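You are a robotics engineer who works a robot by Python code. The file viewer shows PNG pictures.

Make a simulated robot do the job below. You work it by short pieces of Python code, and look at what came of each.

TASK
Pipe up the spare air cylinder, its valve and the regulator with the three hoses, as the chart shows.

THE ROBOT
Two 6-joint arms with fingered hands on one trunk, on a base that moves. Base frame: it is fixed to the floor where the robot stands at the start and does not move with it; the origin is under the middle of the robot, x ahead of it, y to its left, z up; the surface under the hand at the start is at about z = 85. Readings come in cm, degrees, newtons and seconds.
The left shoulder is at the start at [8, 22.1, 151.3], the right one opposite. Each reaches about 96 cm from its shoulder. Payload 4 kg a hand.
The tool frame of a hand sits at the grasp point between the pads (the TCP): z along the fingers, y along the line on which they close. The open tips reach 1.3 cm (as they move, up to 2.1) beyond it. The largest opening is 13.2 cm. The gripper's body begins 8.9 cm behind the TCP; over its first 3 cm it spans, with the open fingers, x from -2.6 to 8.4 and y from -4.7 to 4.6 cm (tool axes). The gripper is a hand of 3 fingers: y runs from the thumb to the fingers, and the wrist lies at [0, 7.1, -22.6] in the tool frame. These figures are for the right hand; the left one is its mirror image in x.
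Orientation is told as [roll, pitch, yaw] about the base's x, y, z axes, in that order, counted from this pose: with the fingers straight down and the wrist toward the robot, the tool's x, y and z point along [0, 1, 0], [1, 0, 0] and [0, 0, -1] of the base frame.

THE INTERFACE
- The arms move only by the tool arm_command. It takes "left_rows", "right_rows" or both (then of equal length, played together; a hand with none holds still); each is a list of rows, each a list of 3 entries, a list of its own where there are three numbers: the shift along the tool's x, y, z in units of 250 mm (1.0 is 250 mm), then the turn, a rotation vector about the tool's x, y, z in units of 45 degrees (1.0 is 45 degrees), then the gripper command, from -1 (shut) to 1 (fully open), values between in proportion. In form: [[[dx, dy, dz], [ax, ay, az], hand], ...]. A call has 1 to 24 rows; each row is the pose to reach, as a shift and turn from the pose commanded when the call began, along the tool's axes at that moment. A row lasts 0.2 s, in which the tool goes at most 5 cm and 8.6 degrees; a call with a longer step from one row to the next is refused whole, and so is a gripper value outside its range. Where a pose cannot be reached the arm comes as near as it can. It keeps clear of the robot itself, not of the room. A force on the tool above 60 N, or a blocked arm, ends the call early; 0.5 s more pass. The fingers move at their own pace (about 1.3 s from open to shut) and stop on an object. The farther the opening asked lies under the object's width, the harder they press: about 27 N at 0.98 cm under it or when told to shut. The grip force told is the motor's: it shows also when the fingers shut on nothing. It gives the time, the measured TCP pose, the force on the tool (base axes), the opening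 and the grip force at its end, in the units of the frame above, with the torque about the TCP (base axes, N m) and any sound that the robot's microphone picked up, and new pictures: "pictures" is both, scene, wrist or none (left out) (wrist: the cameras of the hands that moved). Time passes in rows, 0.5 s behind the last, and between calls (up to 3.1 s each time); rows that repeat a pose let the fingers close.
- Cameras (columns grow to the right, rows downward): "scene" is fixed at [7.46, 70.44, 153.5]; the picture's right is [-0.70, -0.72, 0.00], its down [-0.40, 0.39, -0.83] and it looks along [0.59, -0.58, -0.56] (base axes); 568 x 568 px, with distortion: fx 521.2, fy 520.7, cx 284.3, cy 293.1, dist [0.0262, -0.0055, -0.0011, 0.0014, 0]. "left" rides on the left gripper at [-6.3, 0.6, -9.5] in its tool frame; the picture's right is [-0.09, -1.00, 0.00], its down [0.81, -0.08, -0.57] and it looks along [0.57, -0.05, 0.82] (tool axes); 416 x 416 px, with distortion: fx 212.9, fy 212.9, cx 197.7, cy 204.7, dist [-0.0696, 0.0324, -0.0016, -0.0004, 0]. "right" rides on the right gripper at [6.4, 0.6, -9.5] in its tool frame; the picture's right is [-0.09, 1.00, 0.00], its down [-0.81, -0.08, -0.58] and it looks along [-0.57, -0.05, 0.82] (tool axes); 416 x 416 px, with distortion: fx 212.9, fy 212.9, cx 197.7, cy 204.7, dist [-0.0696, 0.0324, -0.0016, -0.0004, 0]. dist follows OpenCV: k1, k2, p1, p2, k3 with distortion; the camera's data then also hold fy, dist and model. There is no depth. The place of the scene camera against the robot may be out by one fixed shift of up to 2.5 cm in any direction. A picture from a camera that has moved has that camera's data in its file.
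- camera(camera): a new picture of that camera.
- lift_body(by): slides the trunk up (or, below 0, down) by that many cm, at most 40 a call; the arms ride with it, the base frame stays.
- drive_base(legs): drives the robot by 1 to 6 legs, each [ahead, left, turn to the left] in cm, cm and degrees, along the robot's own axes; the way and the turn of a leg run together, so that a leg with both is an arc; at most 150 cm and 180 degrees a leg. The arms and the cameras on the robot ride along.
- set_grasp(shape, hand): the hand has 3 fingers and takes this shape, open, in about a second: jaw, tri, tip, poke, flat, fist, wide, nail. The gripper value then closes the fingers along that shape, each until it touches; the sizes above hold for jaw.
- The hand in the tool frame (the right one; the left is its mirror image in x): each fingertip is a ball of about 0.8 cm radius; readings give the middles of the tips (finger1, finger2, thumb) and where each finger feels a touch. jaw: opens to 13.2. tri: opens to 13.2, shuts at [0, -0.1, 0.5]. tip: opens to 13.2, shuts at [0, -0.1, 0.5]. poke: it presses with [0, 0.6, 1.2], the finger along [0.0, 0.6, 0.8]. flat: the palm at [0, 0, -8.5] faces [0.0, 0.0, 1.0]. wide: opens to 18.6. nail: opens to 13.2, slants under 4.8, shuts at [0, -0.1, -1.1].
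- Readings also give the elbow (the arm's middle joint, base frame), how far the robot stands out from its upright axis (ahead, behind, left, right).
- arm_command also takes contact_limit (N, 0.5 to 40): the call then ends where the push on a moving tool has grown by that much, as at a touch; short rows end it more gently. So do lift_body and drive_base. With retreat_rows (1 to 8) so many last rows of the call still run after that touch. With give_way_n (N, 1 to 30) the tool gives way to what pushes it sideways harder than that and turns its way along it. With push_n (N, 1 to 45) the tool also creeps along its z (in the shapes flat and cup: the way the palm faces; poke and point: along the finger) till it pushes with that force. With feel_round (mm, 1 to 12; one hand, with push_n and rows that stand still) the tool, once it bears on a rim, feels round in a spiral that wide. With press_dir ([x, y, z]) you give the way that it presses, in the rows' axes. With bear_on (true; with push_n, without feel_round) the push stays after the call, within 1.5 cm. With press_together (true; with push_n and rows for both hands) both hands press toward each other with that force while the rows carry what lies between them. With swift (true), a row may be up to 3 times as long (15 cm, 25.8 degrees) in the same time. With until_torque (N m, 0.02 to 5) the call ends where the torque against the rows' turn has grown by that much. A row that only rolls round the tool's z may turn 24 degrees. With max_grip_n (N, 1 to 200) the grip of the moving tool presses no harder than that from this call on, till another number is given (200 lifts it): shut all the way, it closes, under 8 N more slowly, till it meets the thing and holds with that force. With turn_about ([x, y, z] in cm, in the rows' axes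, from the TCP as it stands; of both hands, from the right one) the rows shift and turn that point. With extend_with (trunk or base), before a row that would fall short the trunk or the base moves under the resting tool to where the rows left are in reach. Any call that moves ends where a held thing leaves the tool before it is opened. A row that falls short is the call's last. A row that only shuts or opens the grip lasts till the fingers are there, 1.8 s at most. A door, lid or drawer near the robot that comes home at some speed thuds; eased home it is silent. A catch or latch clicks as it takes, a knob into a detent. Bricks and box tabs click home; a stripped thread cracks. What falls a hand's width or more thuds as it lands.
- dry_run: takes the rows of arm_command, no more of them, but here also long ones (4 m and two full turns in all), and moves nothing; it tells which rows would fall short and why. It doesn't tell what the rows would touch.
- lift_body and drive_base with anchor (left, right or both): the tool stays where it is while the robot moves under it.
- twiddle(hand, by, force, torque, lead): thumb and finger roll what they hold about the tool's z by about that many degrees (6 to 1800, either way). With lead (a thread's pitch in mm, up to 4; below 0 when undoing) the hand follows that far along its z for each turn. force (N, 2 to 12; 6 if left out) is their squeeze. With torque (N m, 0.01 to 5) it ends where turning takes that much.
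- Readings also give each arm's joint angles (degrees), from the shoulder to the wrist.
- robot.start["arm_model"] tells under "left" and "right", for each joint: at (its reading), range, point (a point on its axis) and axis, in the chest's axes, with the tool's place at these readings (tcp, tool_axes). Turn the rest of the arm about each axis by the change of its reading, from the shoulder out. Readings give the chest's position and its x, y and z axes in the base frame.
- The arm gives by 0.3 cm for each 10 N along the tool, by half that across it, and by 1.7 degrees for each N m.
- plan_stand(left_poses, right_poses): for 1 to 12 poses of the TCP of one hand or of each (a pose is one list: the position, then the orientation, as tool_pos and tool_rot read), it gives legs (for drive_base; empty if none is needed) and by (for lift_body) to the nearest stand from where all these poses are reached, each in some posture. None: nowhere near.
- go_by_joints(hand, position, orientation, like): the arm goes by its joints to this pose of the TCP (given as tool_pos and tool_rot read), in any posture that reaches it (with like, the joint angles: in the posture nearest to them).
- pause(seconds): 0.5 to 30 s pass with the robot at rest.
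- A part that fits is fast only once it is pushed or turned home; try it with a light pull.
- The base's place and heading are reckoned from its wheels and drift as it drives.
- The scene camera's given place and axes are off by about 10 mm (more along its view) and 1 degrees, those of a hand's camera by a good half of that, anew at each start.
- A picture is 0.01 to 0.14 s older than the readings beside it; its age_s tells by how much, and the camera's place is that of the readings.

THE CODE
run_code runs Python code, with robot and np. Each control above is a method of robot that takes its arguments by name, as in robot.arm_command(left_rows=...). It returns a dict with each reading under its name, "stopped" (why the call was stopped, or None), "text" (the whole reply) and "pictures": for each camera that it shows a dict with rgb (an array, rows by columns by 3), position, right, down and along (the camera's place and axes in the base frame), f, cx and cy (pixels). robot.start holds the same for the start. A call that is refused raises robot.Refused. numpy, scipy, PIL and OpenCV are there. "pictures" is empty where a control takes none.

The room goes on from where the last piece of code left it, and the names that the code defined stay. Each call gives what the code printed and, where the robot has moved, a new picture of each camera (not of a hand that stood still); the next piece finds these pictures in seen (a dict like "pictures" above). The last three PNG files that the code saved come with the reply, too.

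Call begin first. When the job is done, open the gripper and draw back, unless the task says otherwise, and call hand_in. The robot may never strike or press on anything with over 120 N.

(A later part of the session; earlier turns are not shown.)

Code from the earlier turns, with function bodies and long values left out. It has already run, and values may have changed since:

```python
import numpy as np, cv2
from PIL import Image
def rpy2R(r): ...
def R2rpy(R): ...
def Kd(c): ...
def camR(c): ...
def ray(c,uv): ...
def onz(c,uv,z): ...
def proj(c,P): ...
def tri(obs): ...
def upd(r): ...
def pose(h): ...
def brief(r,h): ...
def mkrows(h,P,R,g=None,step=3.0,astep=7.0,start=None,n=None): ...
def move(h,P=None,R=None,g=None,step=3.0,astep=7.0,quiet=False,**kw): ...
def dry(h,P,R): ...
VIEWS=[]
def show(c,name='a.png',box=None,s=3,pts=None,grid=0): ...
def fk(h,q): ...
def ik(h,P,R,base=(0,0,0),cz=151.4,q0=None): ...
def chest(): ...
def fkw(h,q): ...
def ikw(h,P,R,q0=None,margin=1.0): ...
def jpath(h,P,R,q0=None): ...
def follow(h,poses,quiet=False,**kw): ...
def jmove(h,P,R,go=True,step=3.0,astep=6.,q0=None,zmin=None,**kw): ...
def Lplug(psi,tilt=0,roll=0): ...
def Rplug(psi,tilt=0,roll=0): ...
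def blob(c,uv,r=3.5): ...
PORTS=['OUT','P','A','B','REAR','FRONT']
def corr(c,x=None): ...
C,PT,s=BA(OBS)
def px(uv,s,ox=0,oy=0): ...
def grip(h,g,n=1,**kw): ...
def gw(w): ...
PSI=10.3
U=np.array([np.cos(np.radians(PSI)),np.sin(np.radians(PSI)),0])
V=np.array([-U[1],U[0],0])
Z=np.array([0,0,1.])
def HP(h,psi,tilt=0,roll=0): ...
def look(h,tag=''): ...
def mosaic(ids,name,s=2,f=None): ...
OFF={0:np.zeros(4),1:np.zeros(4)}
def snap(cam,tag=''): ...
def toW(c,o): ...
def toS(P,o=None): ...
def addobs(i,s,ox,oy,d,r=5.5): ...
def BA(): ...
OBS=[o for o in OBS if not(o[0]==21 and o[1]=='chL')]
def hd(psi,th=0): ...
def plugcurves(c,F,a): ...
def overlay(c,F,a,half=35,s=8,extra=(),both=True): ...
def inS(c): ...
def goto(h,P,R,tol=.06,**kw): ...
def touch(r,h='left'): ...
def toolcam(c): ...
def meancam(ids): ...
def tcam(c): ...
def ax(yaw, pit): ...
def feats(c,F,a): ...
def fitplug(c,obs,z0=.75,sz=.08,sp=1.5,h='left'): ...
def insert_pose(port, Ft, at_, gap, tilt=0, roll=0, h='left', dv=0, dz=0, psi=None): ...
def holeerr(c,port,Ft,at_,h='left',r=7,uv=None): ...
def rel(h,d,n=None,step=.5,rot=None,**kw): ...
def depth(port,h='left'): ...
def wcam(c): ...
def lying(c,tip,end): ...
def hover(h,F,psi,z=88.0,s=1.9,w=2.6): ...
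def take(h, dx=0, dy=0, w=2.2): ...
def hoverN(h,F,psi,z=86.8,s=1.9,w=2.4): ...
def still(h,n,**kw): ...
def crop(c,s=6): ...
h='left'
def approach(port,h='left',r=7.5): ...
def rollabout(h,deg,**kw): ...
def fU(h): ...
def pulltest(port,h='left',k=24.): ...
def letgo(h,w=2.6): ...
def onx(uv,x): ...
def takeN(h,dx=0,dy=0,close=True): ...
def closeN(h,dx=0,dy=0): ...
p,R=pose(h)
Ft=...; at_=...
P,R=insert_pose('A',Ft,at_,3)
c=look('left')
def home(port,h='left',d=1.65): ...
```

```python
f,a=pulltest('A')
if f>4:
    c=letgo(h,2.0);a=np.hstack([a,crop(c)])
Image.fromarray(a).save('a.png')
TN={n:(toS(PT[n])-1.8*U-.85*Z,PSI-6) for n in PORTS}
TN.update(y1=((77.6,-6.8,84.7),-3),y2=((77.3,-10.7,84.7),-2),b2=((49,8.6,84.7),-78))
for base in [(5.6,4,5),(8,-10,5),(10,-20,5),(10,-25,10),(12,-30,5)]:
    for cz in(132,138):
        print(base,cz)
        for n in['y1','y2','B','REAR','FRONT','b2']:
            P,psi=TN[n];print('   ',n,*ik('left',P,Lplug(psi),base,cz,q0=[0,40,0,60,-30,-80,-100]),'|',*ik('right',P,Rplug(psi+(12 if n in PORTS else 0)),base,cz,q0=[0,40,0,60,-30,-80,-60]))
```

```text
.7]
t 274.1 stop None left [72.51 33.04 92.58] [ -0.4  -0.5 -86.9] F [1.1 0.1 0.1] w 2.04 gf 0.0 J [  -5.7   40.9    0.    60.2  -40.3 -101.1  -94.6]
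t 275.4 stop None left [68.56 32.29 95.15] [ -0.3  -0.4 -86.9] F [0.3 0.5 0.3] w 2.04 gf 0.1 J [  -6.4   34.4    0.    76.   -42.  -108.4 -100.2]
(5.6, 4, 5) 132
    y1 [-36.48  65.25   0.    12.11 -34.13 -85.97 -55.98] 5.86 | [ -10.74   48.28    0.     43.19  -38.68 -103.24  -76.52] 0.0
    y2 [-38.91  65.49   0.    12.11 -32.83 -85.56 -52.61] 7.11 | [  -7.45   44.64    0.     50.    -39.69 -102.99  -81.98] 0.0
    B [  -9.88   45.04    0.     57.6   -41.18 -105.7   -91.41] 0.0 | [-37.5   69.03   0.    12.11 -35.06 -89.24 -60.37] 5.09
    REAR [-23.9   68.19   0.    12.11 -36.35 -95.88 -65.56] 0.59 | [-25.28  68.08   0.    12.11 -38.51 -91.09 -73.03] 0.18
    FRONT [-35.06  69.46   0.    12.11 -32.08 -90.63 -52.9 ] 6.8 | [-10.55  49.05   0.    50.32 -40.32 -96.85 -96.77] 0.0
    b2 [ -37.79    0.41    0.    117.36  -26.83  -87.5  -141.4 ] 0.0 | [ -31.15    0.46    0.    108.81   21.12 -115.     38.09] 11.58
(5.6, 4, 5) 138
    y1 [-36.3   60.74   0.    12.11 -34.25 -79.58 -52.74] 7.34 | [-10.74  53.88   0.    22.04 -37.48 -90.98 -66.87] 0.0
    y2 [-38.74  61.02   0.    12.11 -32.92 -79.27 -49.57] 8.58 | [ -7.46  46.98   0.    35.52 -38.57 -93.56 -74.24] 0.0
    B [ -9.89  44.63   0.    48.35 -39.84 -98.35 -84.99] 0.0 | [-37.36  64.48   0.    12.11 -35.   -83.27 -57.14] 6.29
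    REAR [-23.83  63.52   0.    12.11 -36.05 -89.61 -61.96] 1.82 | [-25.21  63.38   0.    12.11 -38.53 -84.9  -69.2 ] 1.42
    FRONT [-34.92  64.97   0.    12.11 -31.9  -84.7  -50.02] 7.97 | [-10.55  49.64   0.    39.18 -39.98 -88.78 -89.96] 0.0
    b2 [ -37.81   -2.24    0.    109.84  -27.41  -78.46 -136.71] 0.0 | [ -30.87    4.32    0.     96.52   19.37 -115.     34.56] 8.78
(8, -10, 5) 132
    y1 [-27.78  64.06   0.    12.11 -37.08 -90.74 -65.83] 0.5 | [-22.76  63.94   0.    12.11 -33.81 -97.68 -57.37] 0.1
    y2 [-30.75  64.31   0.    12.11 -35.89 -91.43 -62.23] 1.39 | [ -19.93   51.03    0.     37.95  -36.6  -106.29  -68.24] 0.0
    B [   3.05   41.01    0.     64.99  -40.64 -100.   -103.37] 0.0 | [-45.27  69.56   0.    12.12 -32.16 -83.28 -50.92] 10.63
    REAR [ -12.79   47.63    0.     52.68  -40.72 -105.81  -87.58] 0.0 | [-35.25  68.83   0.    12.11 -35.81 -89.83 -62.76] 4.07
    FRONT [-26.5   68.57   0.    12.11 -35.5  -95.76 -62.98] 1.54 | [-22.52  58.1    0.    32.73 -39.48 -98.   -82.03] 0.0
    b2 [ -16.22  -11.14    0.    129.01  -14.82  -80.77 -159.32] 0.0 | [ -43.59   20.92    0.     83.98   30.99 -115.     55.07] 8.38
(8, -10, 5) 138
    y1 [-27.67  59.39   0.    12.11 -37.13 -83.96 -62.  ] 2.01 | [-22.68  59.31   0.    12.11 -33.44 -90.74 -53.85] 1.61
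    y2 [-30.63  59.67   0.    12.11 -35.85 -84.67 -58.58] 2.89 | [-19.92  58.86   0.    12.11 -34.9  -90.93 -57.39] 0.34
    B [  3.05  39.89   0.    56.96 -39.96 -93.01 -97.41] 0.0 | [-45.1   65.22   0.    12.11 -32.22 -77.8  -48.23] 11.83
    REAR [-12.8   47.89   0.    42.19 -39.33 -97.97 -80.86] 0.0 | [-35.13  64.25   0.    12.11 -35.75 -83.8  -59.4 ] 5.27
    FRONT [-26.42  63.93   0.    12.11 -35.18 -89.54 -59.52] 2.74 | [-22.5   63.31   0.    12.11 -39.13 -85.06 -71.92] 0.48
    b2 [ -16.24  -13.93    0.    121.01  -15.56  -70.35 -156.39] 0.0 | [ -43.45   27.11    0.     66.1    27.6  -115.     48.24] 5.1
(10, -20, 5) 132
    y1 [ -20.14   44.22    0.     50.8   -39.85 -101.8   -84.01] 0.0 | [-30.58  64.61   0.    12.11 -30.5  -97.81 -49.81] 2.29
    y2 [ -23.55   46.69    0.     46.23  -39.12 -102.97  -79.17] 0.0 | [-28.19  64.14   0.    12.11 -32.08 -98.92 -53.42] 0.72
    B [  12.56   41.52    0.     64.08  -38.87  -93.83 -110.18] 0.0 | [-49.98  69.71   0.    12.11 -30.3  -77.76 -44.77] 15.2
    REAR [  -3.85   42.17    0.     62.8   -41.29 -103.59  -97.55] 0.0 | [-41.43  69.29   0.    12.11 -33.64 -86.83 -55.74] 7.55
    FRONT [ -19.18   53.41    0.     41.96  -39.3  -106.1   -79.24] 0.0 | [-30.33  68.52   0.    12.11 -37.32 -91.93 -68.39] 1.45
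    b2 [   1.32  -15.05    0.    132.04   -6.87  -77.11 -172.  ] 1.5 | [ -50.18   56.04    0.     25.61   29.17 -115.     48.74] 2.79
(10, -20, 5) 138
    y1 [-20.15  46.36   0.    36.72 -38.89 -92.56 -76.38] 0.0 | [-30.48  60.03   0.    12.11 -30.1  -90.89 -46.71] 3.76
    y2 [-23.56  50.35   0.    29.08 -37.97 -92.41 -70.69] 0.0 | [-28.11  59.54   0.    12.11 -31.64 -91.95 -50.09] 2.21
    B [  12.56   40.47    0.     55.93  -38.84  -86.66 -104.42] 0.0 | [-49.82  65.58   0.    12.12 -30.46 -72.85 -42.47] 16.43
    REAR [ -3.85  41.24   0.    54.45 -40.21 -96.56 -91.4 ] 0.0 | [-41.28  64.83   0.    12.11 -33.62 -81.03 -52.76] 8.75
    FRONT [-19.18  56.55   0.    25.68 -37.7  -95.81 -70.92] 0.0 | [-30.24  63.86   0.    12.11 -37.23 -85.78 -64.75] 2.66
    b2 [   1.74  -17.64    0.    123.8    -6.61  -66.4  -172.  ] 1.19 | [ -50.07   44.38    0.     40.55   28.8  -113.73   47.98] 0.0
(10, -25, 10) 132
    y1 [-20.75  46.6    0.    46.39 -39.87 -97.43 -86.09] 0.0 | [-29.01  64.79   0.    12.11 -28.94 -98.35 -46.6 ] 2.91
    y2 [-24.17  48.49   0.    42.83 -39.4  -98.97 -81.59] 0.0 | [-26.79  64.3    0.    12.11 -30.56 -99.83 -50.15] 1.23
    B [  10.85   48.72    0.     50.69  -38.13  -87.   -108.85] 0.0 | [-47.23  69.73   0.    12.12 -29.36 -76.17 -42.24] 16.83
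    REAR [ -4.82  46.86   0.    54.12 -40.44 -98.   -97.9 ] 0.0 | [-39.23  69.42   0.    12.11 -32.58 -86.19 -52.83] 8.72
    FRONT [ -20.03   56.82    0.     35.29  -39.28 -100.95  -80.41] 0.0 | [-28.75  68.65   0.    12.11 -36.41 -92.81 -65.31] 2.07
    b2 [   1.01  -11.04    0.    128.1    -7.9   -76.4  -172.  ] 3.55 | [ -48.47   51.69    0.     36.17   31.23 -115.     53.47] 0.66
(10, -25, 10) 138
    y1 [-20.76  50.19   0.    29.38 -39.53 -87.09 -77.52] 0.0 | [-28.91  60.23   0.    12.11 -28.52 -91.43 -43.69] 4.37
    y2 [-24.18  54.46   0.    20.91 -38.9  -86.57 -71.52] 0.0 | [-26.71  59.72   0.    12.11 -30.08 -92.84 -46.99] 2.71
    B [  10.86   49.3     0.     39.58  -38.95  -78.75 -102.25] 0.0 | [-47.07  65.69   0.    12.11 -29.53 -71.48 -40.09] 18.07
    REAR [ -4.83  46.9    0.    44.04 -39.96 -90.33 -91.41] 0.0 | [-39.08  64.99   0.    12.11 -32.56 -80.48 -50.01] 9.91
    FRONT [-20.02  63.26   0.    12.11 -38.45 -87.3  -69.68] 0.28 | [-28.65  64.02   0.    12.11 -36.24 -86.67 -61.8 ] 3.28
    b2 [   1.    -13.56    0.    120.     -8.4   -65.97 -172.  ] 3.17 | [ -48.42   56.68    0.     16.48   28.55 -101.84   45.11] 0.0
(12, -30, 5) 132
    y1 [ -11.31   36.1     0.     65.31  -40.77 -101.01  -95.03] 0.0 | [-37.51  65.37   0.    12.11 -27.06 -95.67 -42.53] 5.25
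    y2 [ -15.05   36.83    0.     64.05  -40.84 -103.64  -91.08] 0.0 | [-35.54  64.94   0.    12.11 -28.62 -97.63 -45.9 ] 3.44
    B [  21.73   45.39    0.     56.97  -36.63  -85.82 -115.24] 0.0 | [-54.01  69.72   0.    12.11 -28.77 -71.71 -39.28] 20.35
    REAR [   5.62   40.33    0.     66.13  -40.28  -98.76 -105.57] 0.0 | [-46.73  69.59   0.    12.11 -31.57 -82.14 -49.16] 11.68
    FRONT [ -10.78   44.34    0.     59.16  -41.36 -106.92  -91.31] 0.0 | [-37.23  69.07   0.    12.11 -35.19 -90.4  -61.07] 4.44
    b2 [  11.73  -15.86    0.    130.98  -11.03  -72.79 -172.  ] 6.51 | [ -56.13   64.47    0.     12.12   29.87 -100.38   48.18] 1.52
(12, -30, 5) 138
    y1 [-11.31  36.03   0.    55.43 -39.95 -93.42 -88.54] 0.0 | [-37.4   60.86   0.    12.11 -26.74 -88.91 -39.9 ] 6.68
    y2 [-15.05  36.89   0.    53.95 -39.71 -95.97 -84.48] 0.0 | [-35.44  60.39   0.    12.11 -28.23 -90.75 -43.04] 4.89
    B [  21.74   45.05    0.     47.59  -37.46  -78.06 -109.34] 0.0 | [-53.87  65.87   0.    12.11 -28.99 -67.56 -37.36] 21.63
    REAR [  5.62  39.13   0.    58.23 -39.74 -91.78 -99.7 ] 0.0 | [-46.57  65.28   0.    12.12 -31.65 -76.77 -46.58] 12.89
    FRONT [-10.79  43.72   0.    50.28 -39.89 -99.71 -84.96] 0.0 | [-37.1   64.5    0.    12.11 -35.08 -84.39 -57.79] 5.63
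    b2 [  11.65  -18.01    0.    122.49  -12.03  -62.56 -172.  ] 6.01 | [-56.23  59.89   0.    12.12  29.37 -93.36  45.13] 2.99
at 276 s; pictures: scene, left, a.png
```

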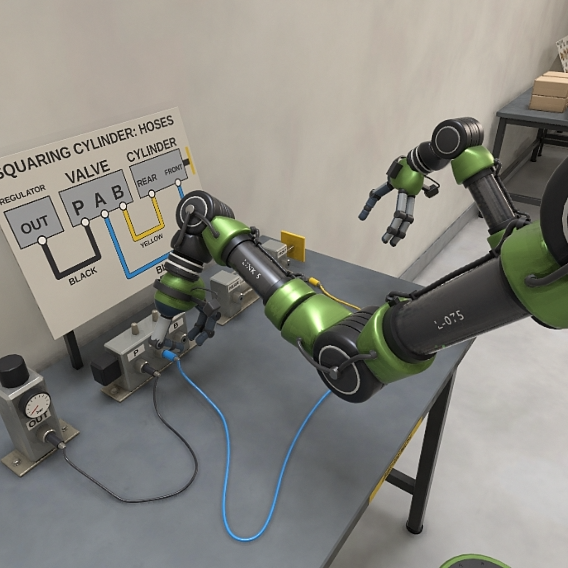

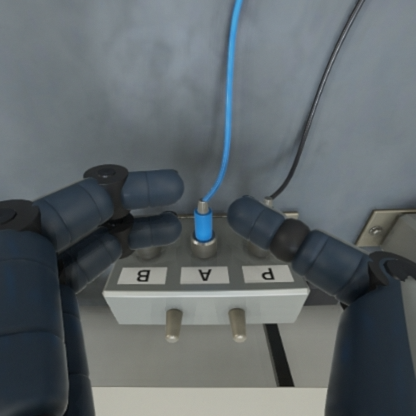

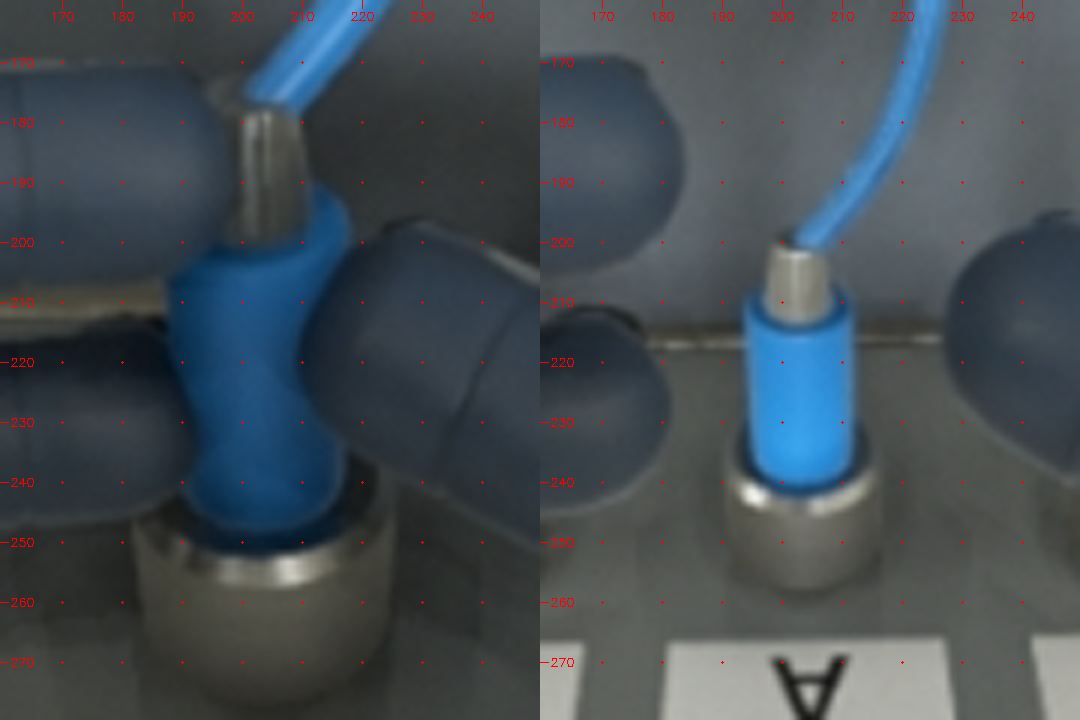

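```python
for base in [(5.6,4,-25),(7,-4,-15),(7,-4,-25),(7.5,-8,-15)]:
    for cz in(138,143):
        print(base,cz)
        for n in['y1','y2','B','REAR','FRONT','b2']:
            P,psi=TN[n];q,e=ik('left',P,Lplug(psi),base,cz,q0=[0,40,0,60,-30,-80,-100]);print('   ',n,q[[0,1,3,5,6]].round(0),e)
```

```text
(5.6, 4, -25) 138
    y1 [ -7.  54.  21. -97. -59.] 0.0
    y2 [-10.  59.  12. -93. -52.] 1.05
    B [  26.   24.   83. -106.  -99.] 0.0
    REAR [   8.   34.   68. -112.  -81.] 0.0
    FRONT [ -5.  63.  12. -99. -54.] 0.36
    b2 [  -9.  -21.  127.  -77. -135.] 0.0
(5.6, 4, -25) 143
    y1 [ -7.  55.  12. -87. -53.] 1.38
    y2 [-10.  55.  12. -87. -49.] 2.56
    B [  26.   23.   76. -100.  -94.] 0.0
    REAR [   8.   34.   60. -106.  -76.] 0.0
    FRONT [ -5.  59.  12. -93. -51.] 1.63
    b2 [  -9.  -22.  119.  -70. -130.] 0.0
(7, -4, -15) 138
    y1 [-12.  48.  34. -99. -66.] 0.0
    y2 [-15.  59.  12. -92. -56.] 0.19
    B [  21.   28.   78. -101. -102.] 0.0
    REAR [   4.   35.   66. -108.  -85.] 0.0
    FRONT [ -11.   58.   24. -102.  -61.] 0.0
    b2 [  -6.  -23.  128.  -71. -147.] 0.0
(7, -4, -15) 143
    y1 [-12.  55.  12. -85. -57.] 0.71
    y2 [-15.  55.  12. -86. -53.] 1.72
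    B [ 21.  27.  71. -95. -97.] 0.0
    REAR [   4.   34.   58. -102.  -80.] 0.0
    FRONT [-11.  59.  12. -91. -55.] 1.04
    b2 [  -6.  -23.  120.  -63. -143.] 0.0
(7, -4, -25) 138
    y1 [  -1.   37.   54. -106.  -73.] 0.0
    y2 [  -5.   41.   47. -106.  -67.] 0.0
    B [  35.   23.   85. -101. -106.] 0.0
    REAR [  16.   28.   77. -110.  -90.] 0.0
    FRONT [   0.   43.   51. -112.  -70.] 0.0
    b2 [   9.  -29.  132.  -68. -150.] 0.0
(7, -4, -25) 143
    y1 [ -1.  39.  42. -97. -66.] 0.0
    y2 [ -5.  45.  31. -96. -60.] 0.0
    B [  35.   22.   78.  -95. -101.] 0.0
    REAR [  16.   28.   70. -104.  -84.] 0.0
    FRONT [   0.   45.   39. -104.  -64.] 0.0
    b2 [   9.  -30.  124.  -60. -147.] 0.0
(7.5, -8, -15) 138
    y1 [  -9.   41.   47. -102.  -72.] 0.0
    y2 [ -12.   46.   38. -101.  -66.] 0.0
    B [  26.   28.   78.  -98. -105.] 0.0
    REAR [   8.   32.   70. -107.  -89.] 0.0
    FRONT [  -8.   49.   41. -107.  -69.] 0.0
    b2 [   4.  -25.  129.  -67. -156.] 0.0
(7.5, -8, -15) 143
    y1 [ -9.  45.  30. -92. -65.] 0.0
    y2 [-12.  54.  12. -86. -56.] 0.33
    B [  26.   27.   71.  -92. -100.] 0.0
    REAR [   8.   32.   62. -101.  -84.] 0.0
    FRONT [ -8.  54.  23. -96. -61.] 0.0
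    b2 [   4.  -26.  121.  -59. -153.] 0.0
at 276 s; pictures: none, as the robot has not moved
```

```python
r=jmove('left',[60,25,100],Lplug(-10,15),zmin=93)
if r is not None:
    r=upd(robot.drive_base(legs=[[0.5,-8.1,0],[0,0,-30]],contact_limit=10));brief(r,'left');brief(r,'right');print(r['robot x, y, heading'],r['chest position'],r['stands out'])
    STAND=2;OFF[2]=OFF[1].copy()
```

```text
t 277.7 stop None left [60.13 24.92 99.94] [ 15.1  -0.2 -99.9] F [-0.6  0.6  0.9] w 2.04 gf 0.0 J [ -15.6   15.2    0.   114.   -42.7 -108.5 -105.6]
t 284.2 stop None left [ 64.32 -14.12 100.02] [  15.2   -0.1 -130.6] F [ 0.3 -0.6 -0.8] w 2.04 gf 0.0 J [ -15.5   15.3    0.   114.   -42.7 -108.5 -105.6]
t 284.2 stop None right [ 46.9  -50.49 104.02] [-30.    0.2 124.3] F [ 0.   0.6 -0.3] w 10.71 gf 0.1 J [  12.7   10.7    0.   124.1    9.9  -86.9 -147.7]
[6.25, -3.63, -26.0] [6.48, -4.25, 138.34] [63.7, 29.0, 30.8, 36.3]
at 284 s; pictures: scene, right, left
```

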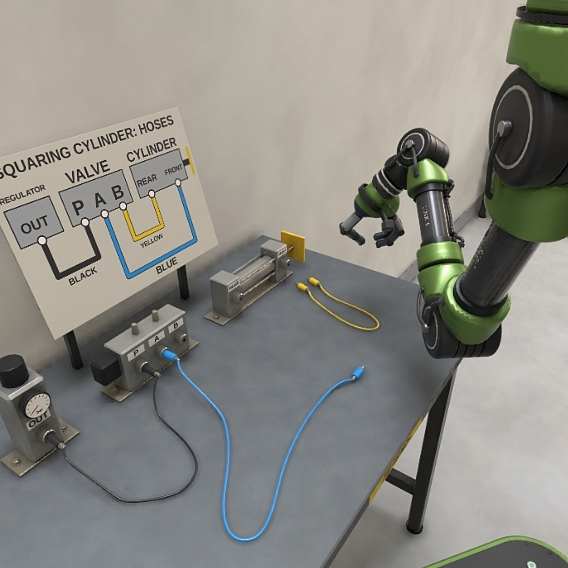

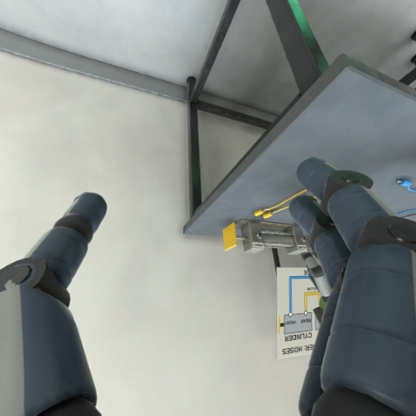

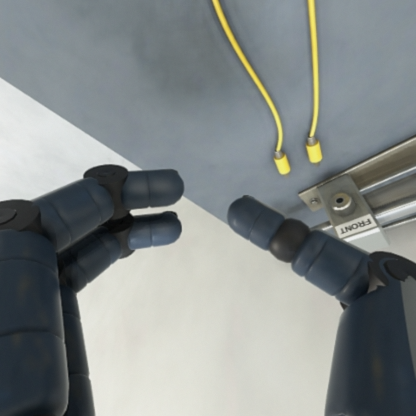

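```python
grip('left',1.0)
ids=[]
for n,du,dv,dz,psi,tilt in [('FRONT',-9,-6,4,PSI+15,22),('FRONT',-8,0,1.5,PSI,5),('FRONT',-11,10,3,PSI-30,5),('REAR',-8,0,1.5,PSI,8),('B',-12,-4,4,PSI+5,18),('REAR',-10,9,3,PSI-30,5)]:
    if jmove('left',toS(PT[n])+du*U+dv*V+dz*Z,Lplug(psi,tilt),zmin=90.5) is not None: ids.append(look('left')['id'])
print(ids)
f=lambda c:proj(corr(c),[toS(p) for p in PT.values()])
mosaic(ids[:4],'a.png',f=f)
if len(ids)>4: mosaic(ids[4:],'b.png',f=f)
```

```text
q [ -11.47   29.86    0.     74.72  -44.57 -114.    -41.17] err 5.6 n 10 min [ 64.32 -15.78  92.39] max [ 76.56 -13.65 100.01]
q [  -2.25   30.26    0.     74.47  -39.89 -114.    -68.13] err 3.65 n 8 min [ 64.32 -14.09  90.49] max [ 75.78  -7.51 100.01]
t 287.1 stop None left [69.43  1.58 93.72] [   5.1   -0.4 -109.5] F [-0.4 -1.1 -0.3] w 13.16 gf 0.0 J [   4.    15.     0.   103.8  -42.7 -109.3 -104.3]
q [  13.57   16.9     0.     96.86  -44.75 -114.    -84.63] err 0.88 n 5 min [69.42  1.56 91.65] max [71.7  10.07 93.72]
t 290.5 stop None left [65.26 22.53 94.47] [ 17.9   0.5 -75.1] F [-0.1  1.2 -0.3] w 13.16 gf 0.0 J [  27.7    3.7    0.   118.2  -46.1 -108.1  -91.1]
t 293.0 stop None left [67.91 18.41 93.58] [   5.3    0.  -109.8] F [0.7 0.3 0.6] w 13.16 gf 0.0 J [  25.7    8.     0.   113.1  -35.9  -98.5 -120.6]
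[82, 83, 84]
at 294 s; pictures: scene, left, a.png
```

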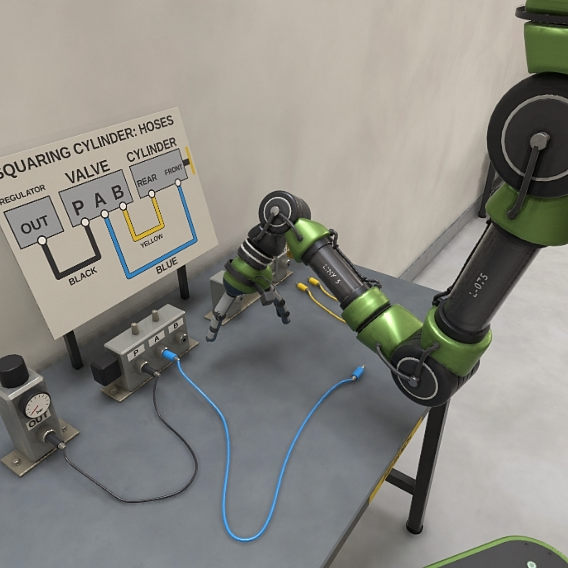

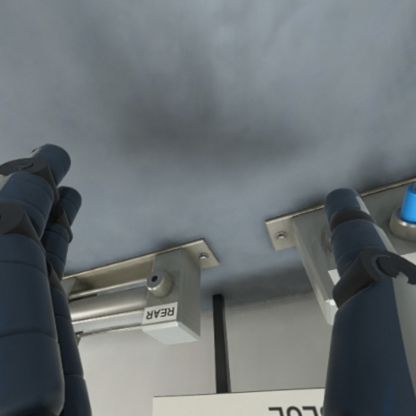

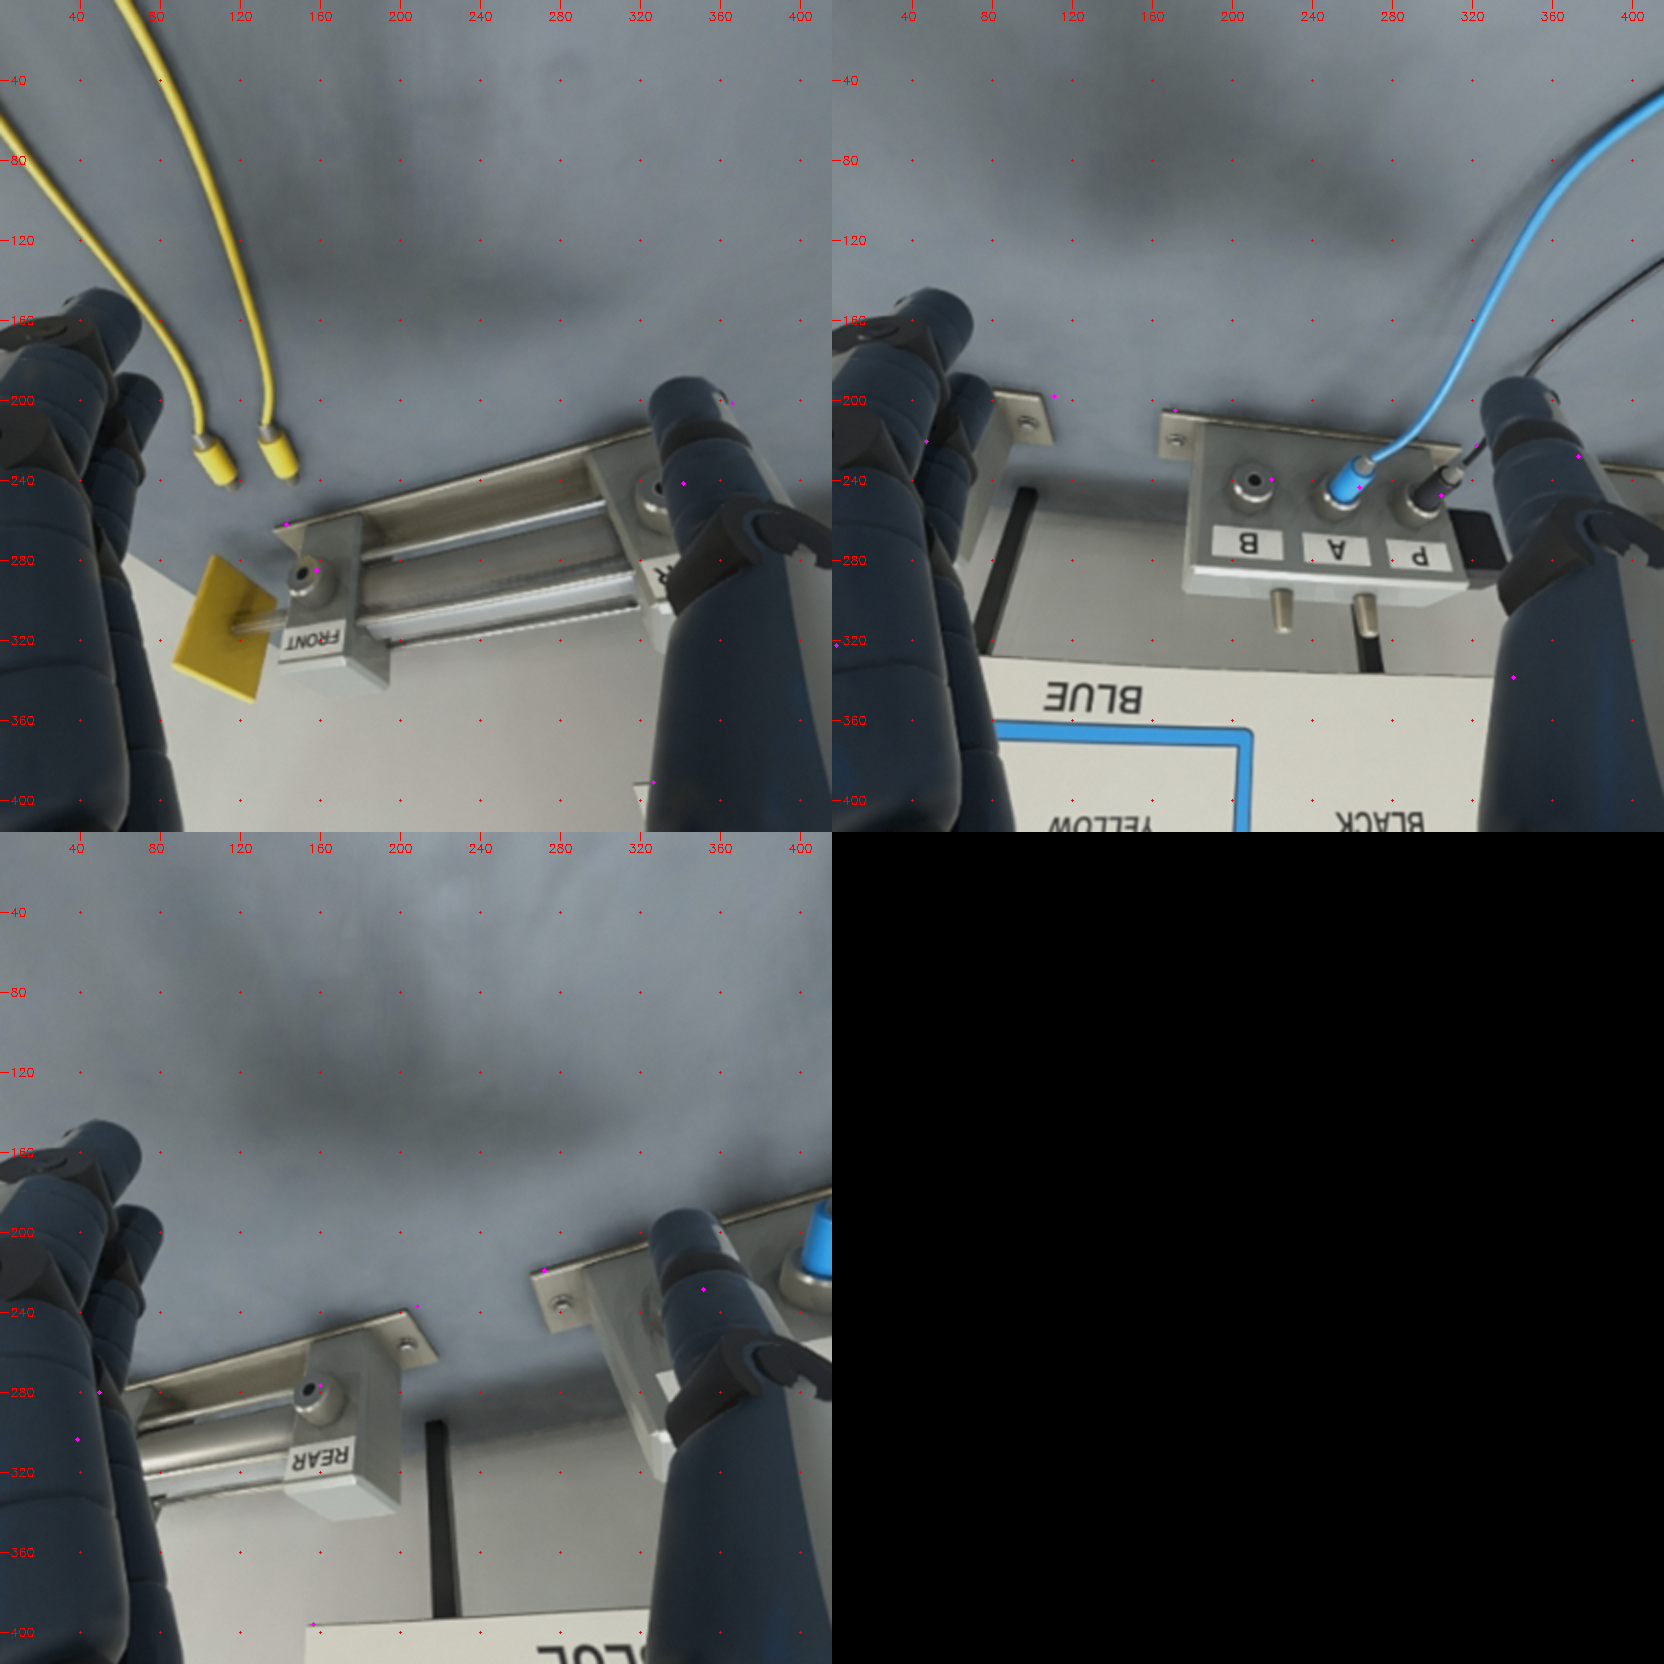

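```python
addobs(82,2,0,0,dict(FRONT=(301,574),cR=(275,527),chR=(634,784)),4.5)
addobs(83,2,832,0,dict(B=(1255,480),vR=(1162,411),cL=(1041,395)),5)
addobs(84,2,0,832,dict(REAR=(308,1390),cL=(407,1310),vR=(531,1274),chR=(306,1626)),5)
s=BA()
r=upd(robot.lift_body(by=4.5,anchor='left'));print(r['chest position'])
ids=[]
for n,du,dv,dz,psi,tilt in [('REAR',-7,0,.5,PSI-6,5),('FRONT',-7,0,.5,PSI-6,5),('FRONT',-8,-3,3,PSI+5,25)]:
    if jmove('left',toS(PT[n])+du*U+dv*V+dz*Z,Lplug(psi,tilt),zmin=89.5) is not None: ids.append(look('left')['id'])
print(ids);mosaic(ids,'a.png',f=f)
```

```text
rms 0.359 {'left': array([-0.1 ,  0.02,  0.86, -0.32, -0.38, -0.18]), 'right': array([-0.09, -0.01,  0.06,  0.25,  0.26, -0.45]), 'scene': array([ 1.82, -0.63, -2.02,  0.02,  0.11,  0.07])} {0: array([0., 0., 0., 0.]), 1: array([ 0.01, -0.27, -0.06, -0.03]), 2: array([-0.43,  0.44, -0.03,  0.33])}
  outl 6 FRONT [ 1.1  -0.08]
  outl 9 chR [-0.86  0.97]
OUT [71.45 57.07 90.43]
P [74.83 37.77 90.53]
A [75.71 32.83 90.53]
B [76.6  27.89 90.54]
REAR [79.67 10.53 90.5 ]
FRONT [82.12 -7.09 90.83]
[6.47, -4.1, 142.58]
t 297.1 stop None left [72.85  9.2  91.19] [  4.7  -0.2 -85.8] F [ 0.1 -0.3  0.6] w 13.16 gf 0.1 J [  13.6   18.2    0.    87.5  -41.9 -108.6  -84.9]
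t 299.4 stop None left [75.15 -8.29 91.25] [  5.5   0.2 -85.7] F [-0.3  0.1  0.9] w 13.16 gf 0.0 J [  -3.2   32.     0.    66.2  -39.1 -113.4  -65.9]
q [ -10.9    27.74    0.     73.12  -46.26 -114.    -44.41] err 0.68 n 4 min [ 75.05 -11.43  91.24] max [75.23 -8.28 93.54]
[85, 86]
at 300 s; pictures: scene, right, left, a.png
```

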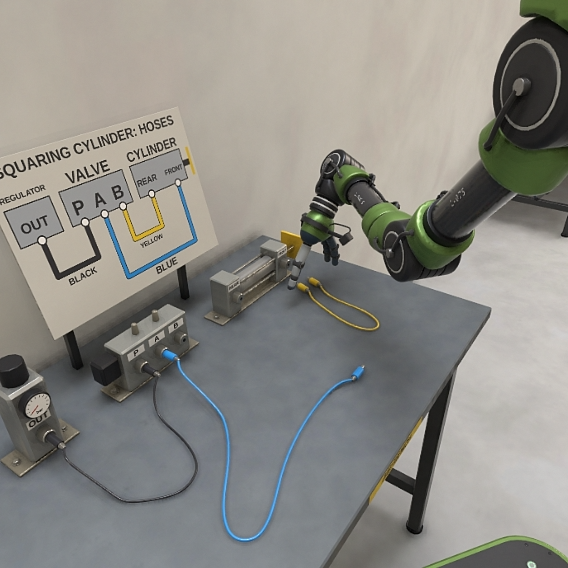

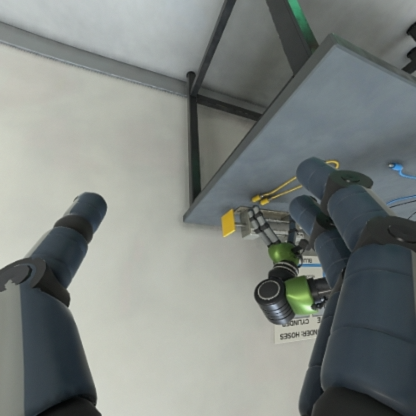

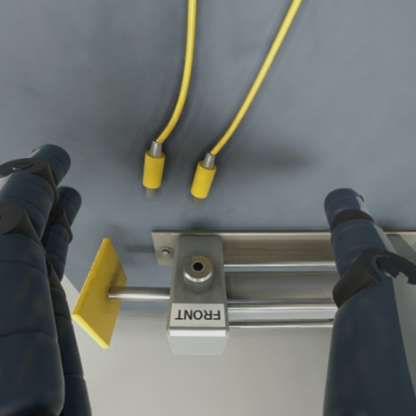

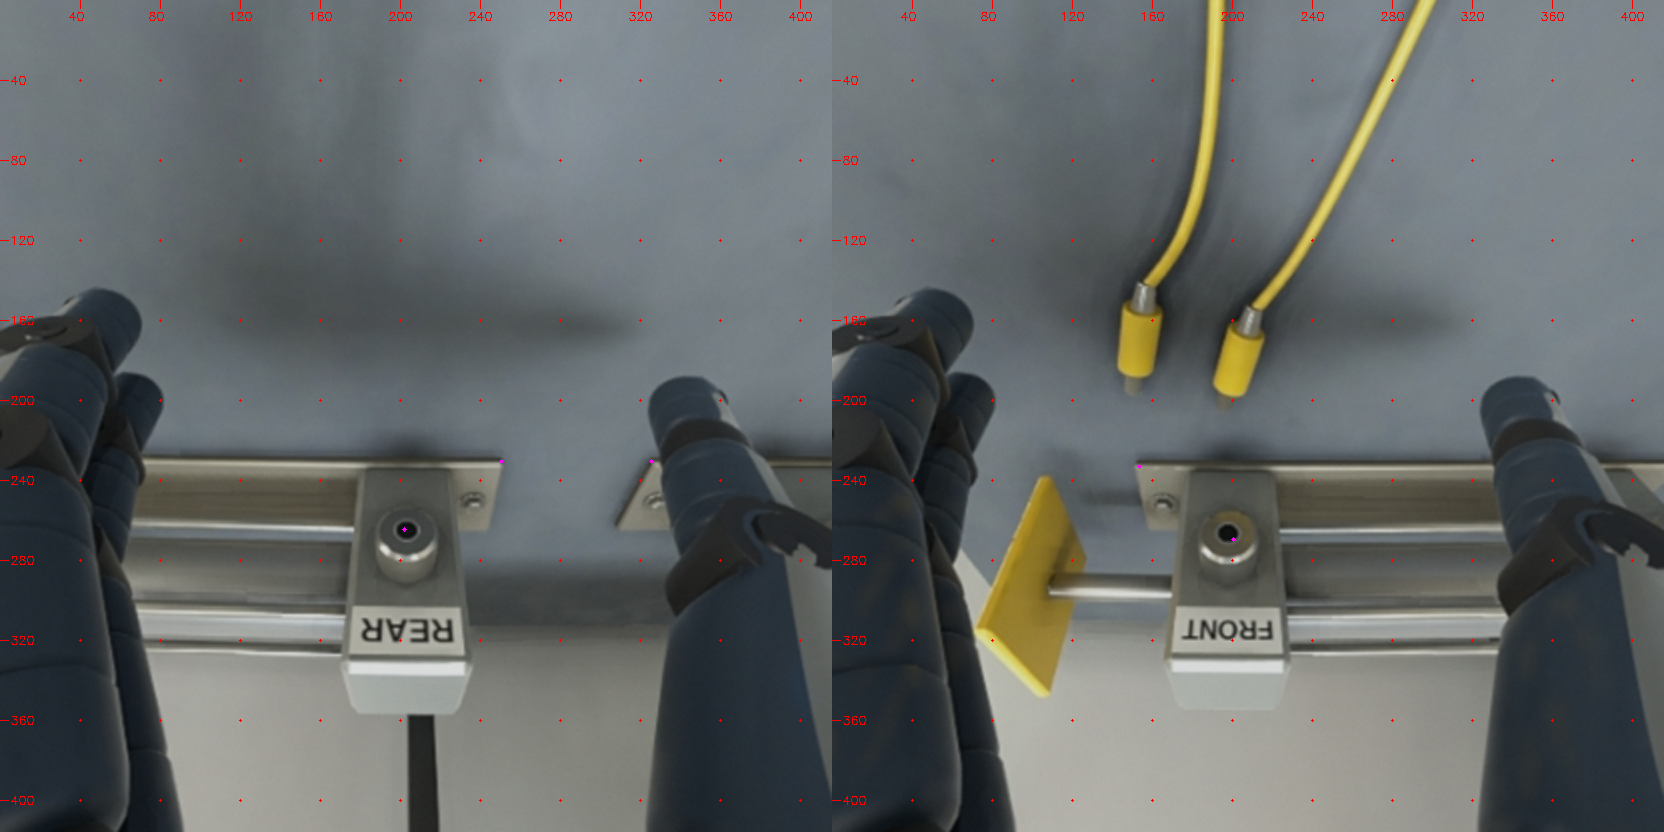

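```python
OBS=[o for o in OBS if not(o[0]==5 and o[1]=='FRONT')]
addobs(85,2,0,0,dict(REAR=(406,530),cL=(502,460),vR=(653,460)),6)
addobs(86,2,832,0,dict(FRONT=(1228,533),cR=(1136,464)),6)
s=BA()
for a,b in[('B','P'),('FRONT','REAR'),('cR','cL'),('FRONT','OUT')]:
    d=toS(PT[b])-toS(PT[a]);print(a,b,np.linalg.norm(d).round(2),(np.degrees(np.arctan2(d[1],d[0]))-90).round(1))
c=VIEWS[86];show(c,'a.png',(130,130,230,215),s=10,grid=10)
```

```text
rms 0.439 {'left': array([-0.12,  0.01,  0.88, -0.33, -0.34, -0.17]), 'right': array([-0.1 , -0.04,  0.09,  0.21,  0.27, -0.46]), 'scene': array([ 1.9 , -0.63, -1.98,  0.04,  0.04,  0.01])} {0: array([0., 0., 0., 0.]), 1: array([ 0.02, -0.27, -0.05, -0.03]), 2: array([-0.47,  0.38, -0.03,  0.67])}
  outl 9 FRONT [-1.81 -0.23]
  outl 9 chR [-0.95  0.94]
  outl 10 chR [1.27 0.3 ]
  outl 82 FRONT [-0.05 -1.01]
  outl 86 FRONT [0.26 1.69]
OUT [71.65 57.11 90.43]
P [74.92 37.79 90.52]
A [75.77 32.85 90.52]
B [76.64 27.9  90.53]
REAR [79.63 10.55 90.51]
FRONT [82.33 -7.24 90.57]
B P 10.04 9.9
FRONT REAR 18.0 8.6
cR cL 27.27 9.3
FRONT OUT 65.23 9.4
at 300 s; pictures: a.png
```

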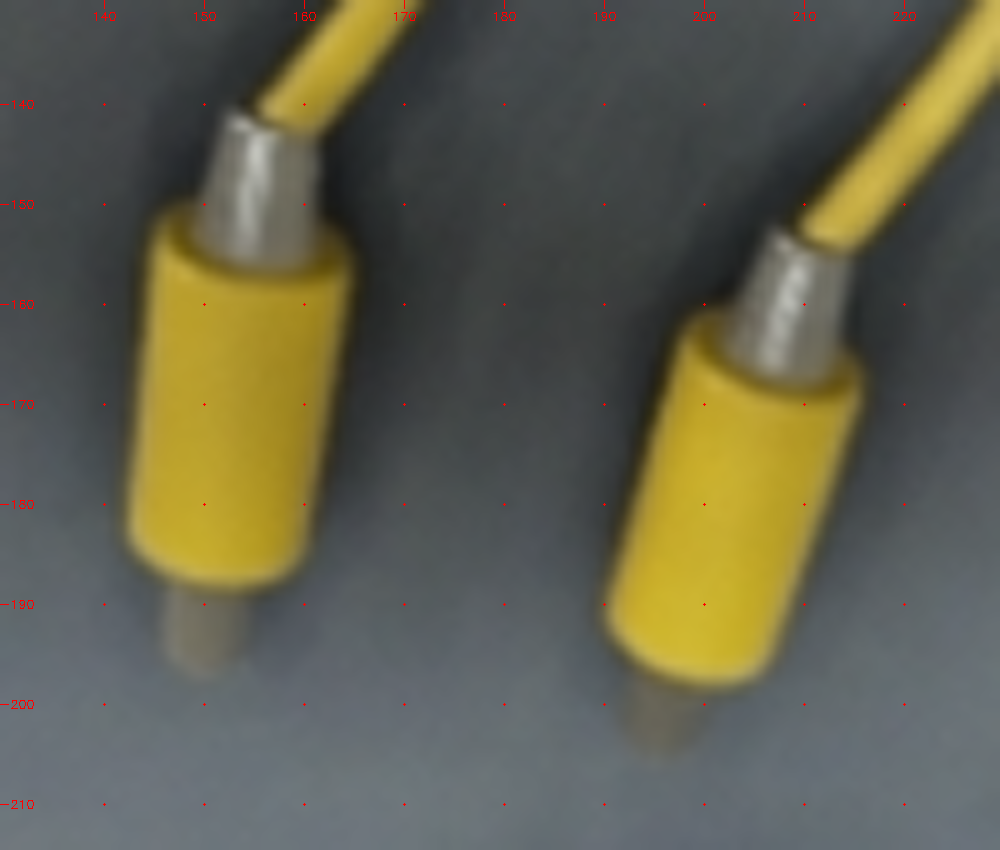

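```python
PSI=9.6;U=hd(PSI);V=np.array([-U[1],U[0],0])
Fk,pk=lying(c,(195.3,205.0),(210.6,153.0));Fy2,py2=lying(c,(149.8,197.0),(157.2,141.3))
G=Fk-hd(pk)*1.9;G[2]=90;grip('left',gw(2.2),max_grip_n=8)
print(ikw('left',np.r_[G[:2],84.6],Lplug(pk)))
move('left',G,Lplug(pk),step=1,astep=3)
c=hover('left',Fk,pk,z=86.8,s=1.9,w=2.2)
```

```text
plug [79.04 -7.77 85.68] psi -3.6 len 4.9
plug [ 78.82 -11.59  85.68] psi -4.3 len 4.95
(array([ -1.09,  40.11,   0.  ,  40.6 , -36.54, -97.29, -66.18]), 0.0)
t 304.3 stop None left [77.16 -7.74 89.98] [ -0.1   0.  -93.6] F [ 0.8 -0.5 -1. ] w 2.14 gf 0.2 J [  -1.2   37.     0.    55.8  -38.  -106.8  -73.5]
t 306.9 stop None left [77.17 -7.58 86.83] [  0.    0.1 -93.2] F [-0.1  0.3 -0.8] w 2.14 gf 0.1 J [  -1.    37.8    0.    49.1  -37.1 -102.3  -69.6]
at 307 s; pictures: scene, left, a.png
```

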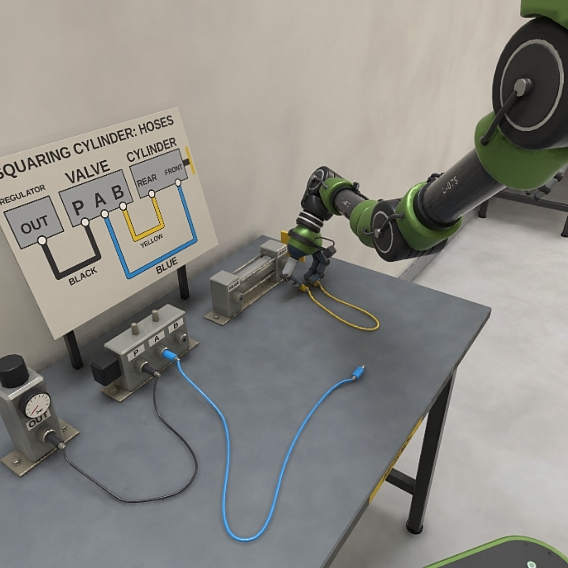

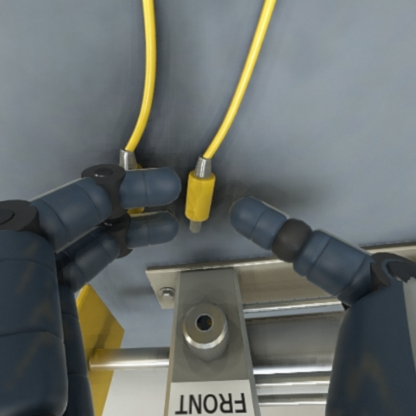

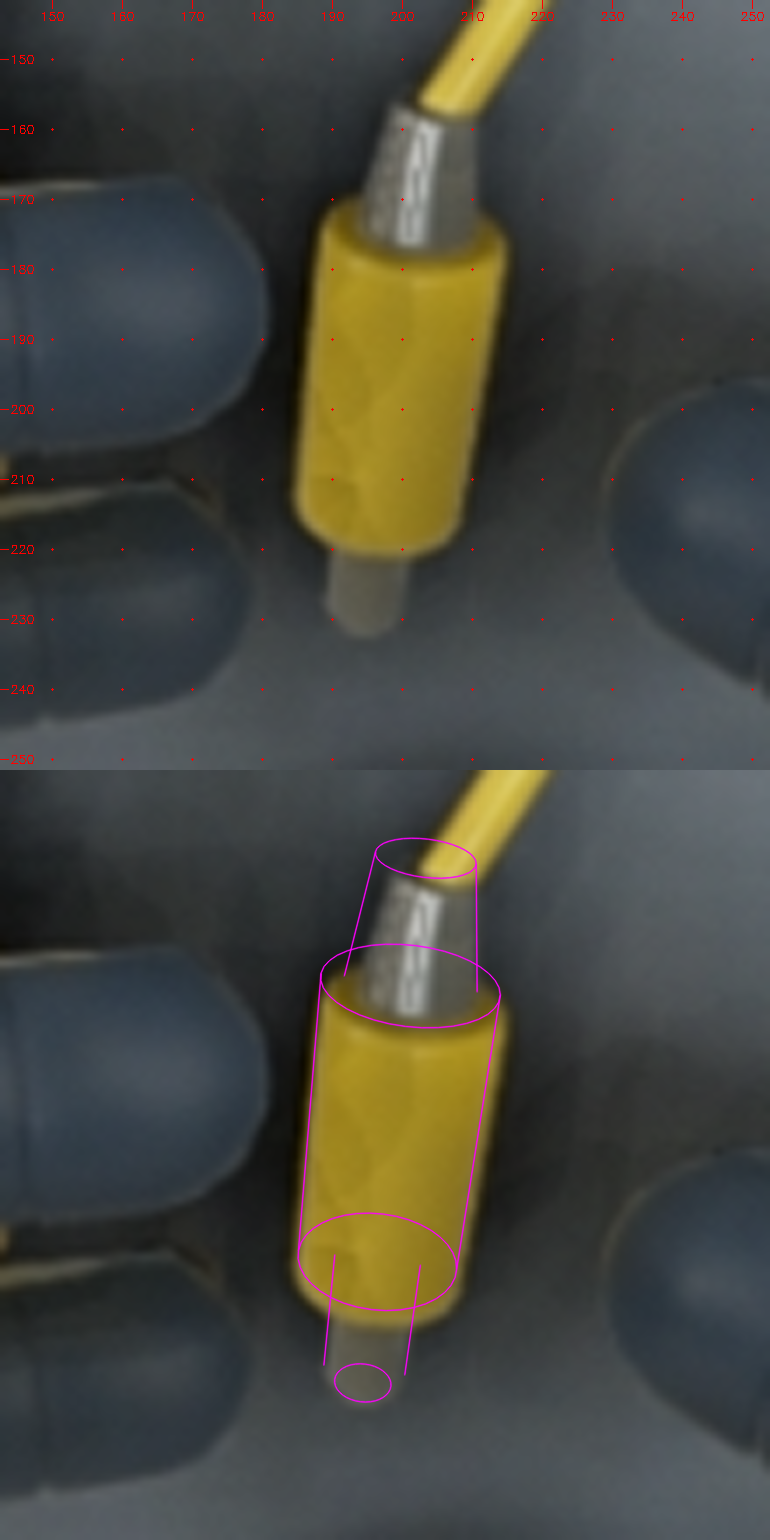

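```python
p,R=pose(h);a=R[:,0];l=np.cross(Z,a)
P=p+a*.1;P[2]=85.75;move(h,P,R,step=.2,contact_limit=3)
p,R=pose(h);move(h,p+l*1.0-[0,0,.3],R,step=.15,contact_limit=4)
p,R=pose(h);move(h,p+l*.8-[0,0,.4],R,step=.15,contact_limit=4)
p,R=pose(h);move(h,p-l*.35,R,step=.15,contact_limit=4)
p,R=pose(h);r=move(h,p-[0,0,.7],R,step=.15,contact_limit=3)
r=still(h,5,push_n=3);brief(r,h);touch(r,h);c=snap(h);Image.fromarray(crop(c,8)).save('a.png')
```

```text
t 309.1 stop None left [77.26 -7.59 85.82] [  0.    0.1 -93.2] F [0.2 0.2 0.3] w 2.14 gf 0.1 J [  -1.1   38.3    0.    46.5  -36.8 -100.6  -68.2]
t 310.9 stop None left [77.31 -6.54 85.64] [  0.    0.1 -93.2] F [ 0.3 -0.9  0. ] w 2.15 gf 0.0 J [  -0.2   37.6    0.    47.1  -37.  -100.1  -69. ]
t 312.6 stop None left [77.29 -5.8  85.21] [  0.    0.1 -93.2] F [-0.1  0.3  0.7] w 2.11 gf 0.1 J [  0.5  37.    0.   47.5 -37.2 -99.5 -69.4]
t 313.6 stop None left [77.35 -6.1  85.03] [  0.    0.1 -93.2] F [ 0.1 -0.2  0.2] w 2.1 gf 0.0 J [  0.3  37.3   0.   46.9 -37.1 -99.4 -69. ]
t 315.1 stop stopped in row 5 (left hand): the force on the tool changed by as much as was asked; the commanded pose now lies on the row's line, as far along as the tool got left [77.44 -6.13 84.84] [  0.    0.1 -93.2] F [ 0.8 -0.3  0.5] w 2.11 gf 0.1 J [  0.2  37.7   0.   45.8 -37.  -98.9 -68.5]
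t 316.4 stop None left [77.42 -6.13 84.81] [  0.    0.1 -93.2] F [-0.2 -0.5  3.7] w 2.14 gf 0.0 J [  0.2  37.9   0.   45.4 -37.2 -98.7 -68.3]
['left_mean force: [0.09, 0.42, 3.03]', 'left_ft_torque: [0.07, 0.0, -0.01]', 'left_fingertips: [[-1.19, 1.94, -0.99], [1.22, 1.89, -1.09], [0.0, -1.98, -1.19]]', 'left_touch: [-, -, [-0.03, -1.85, -0.17]]']
at 316 s; pictures: scene, left, a.png
```

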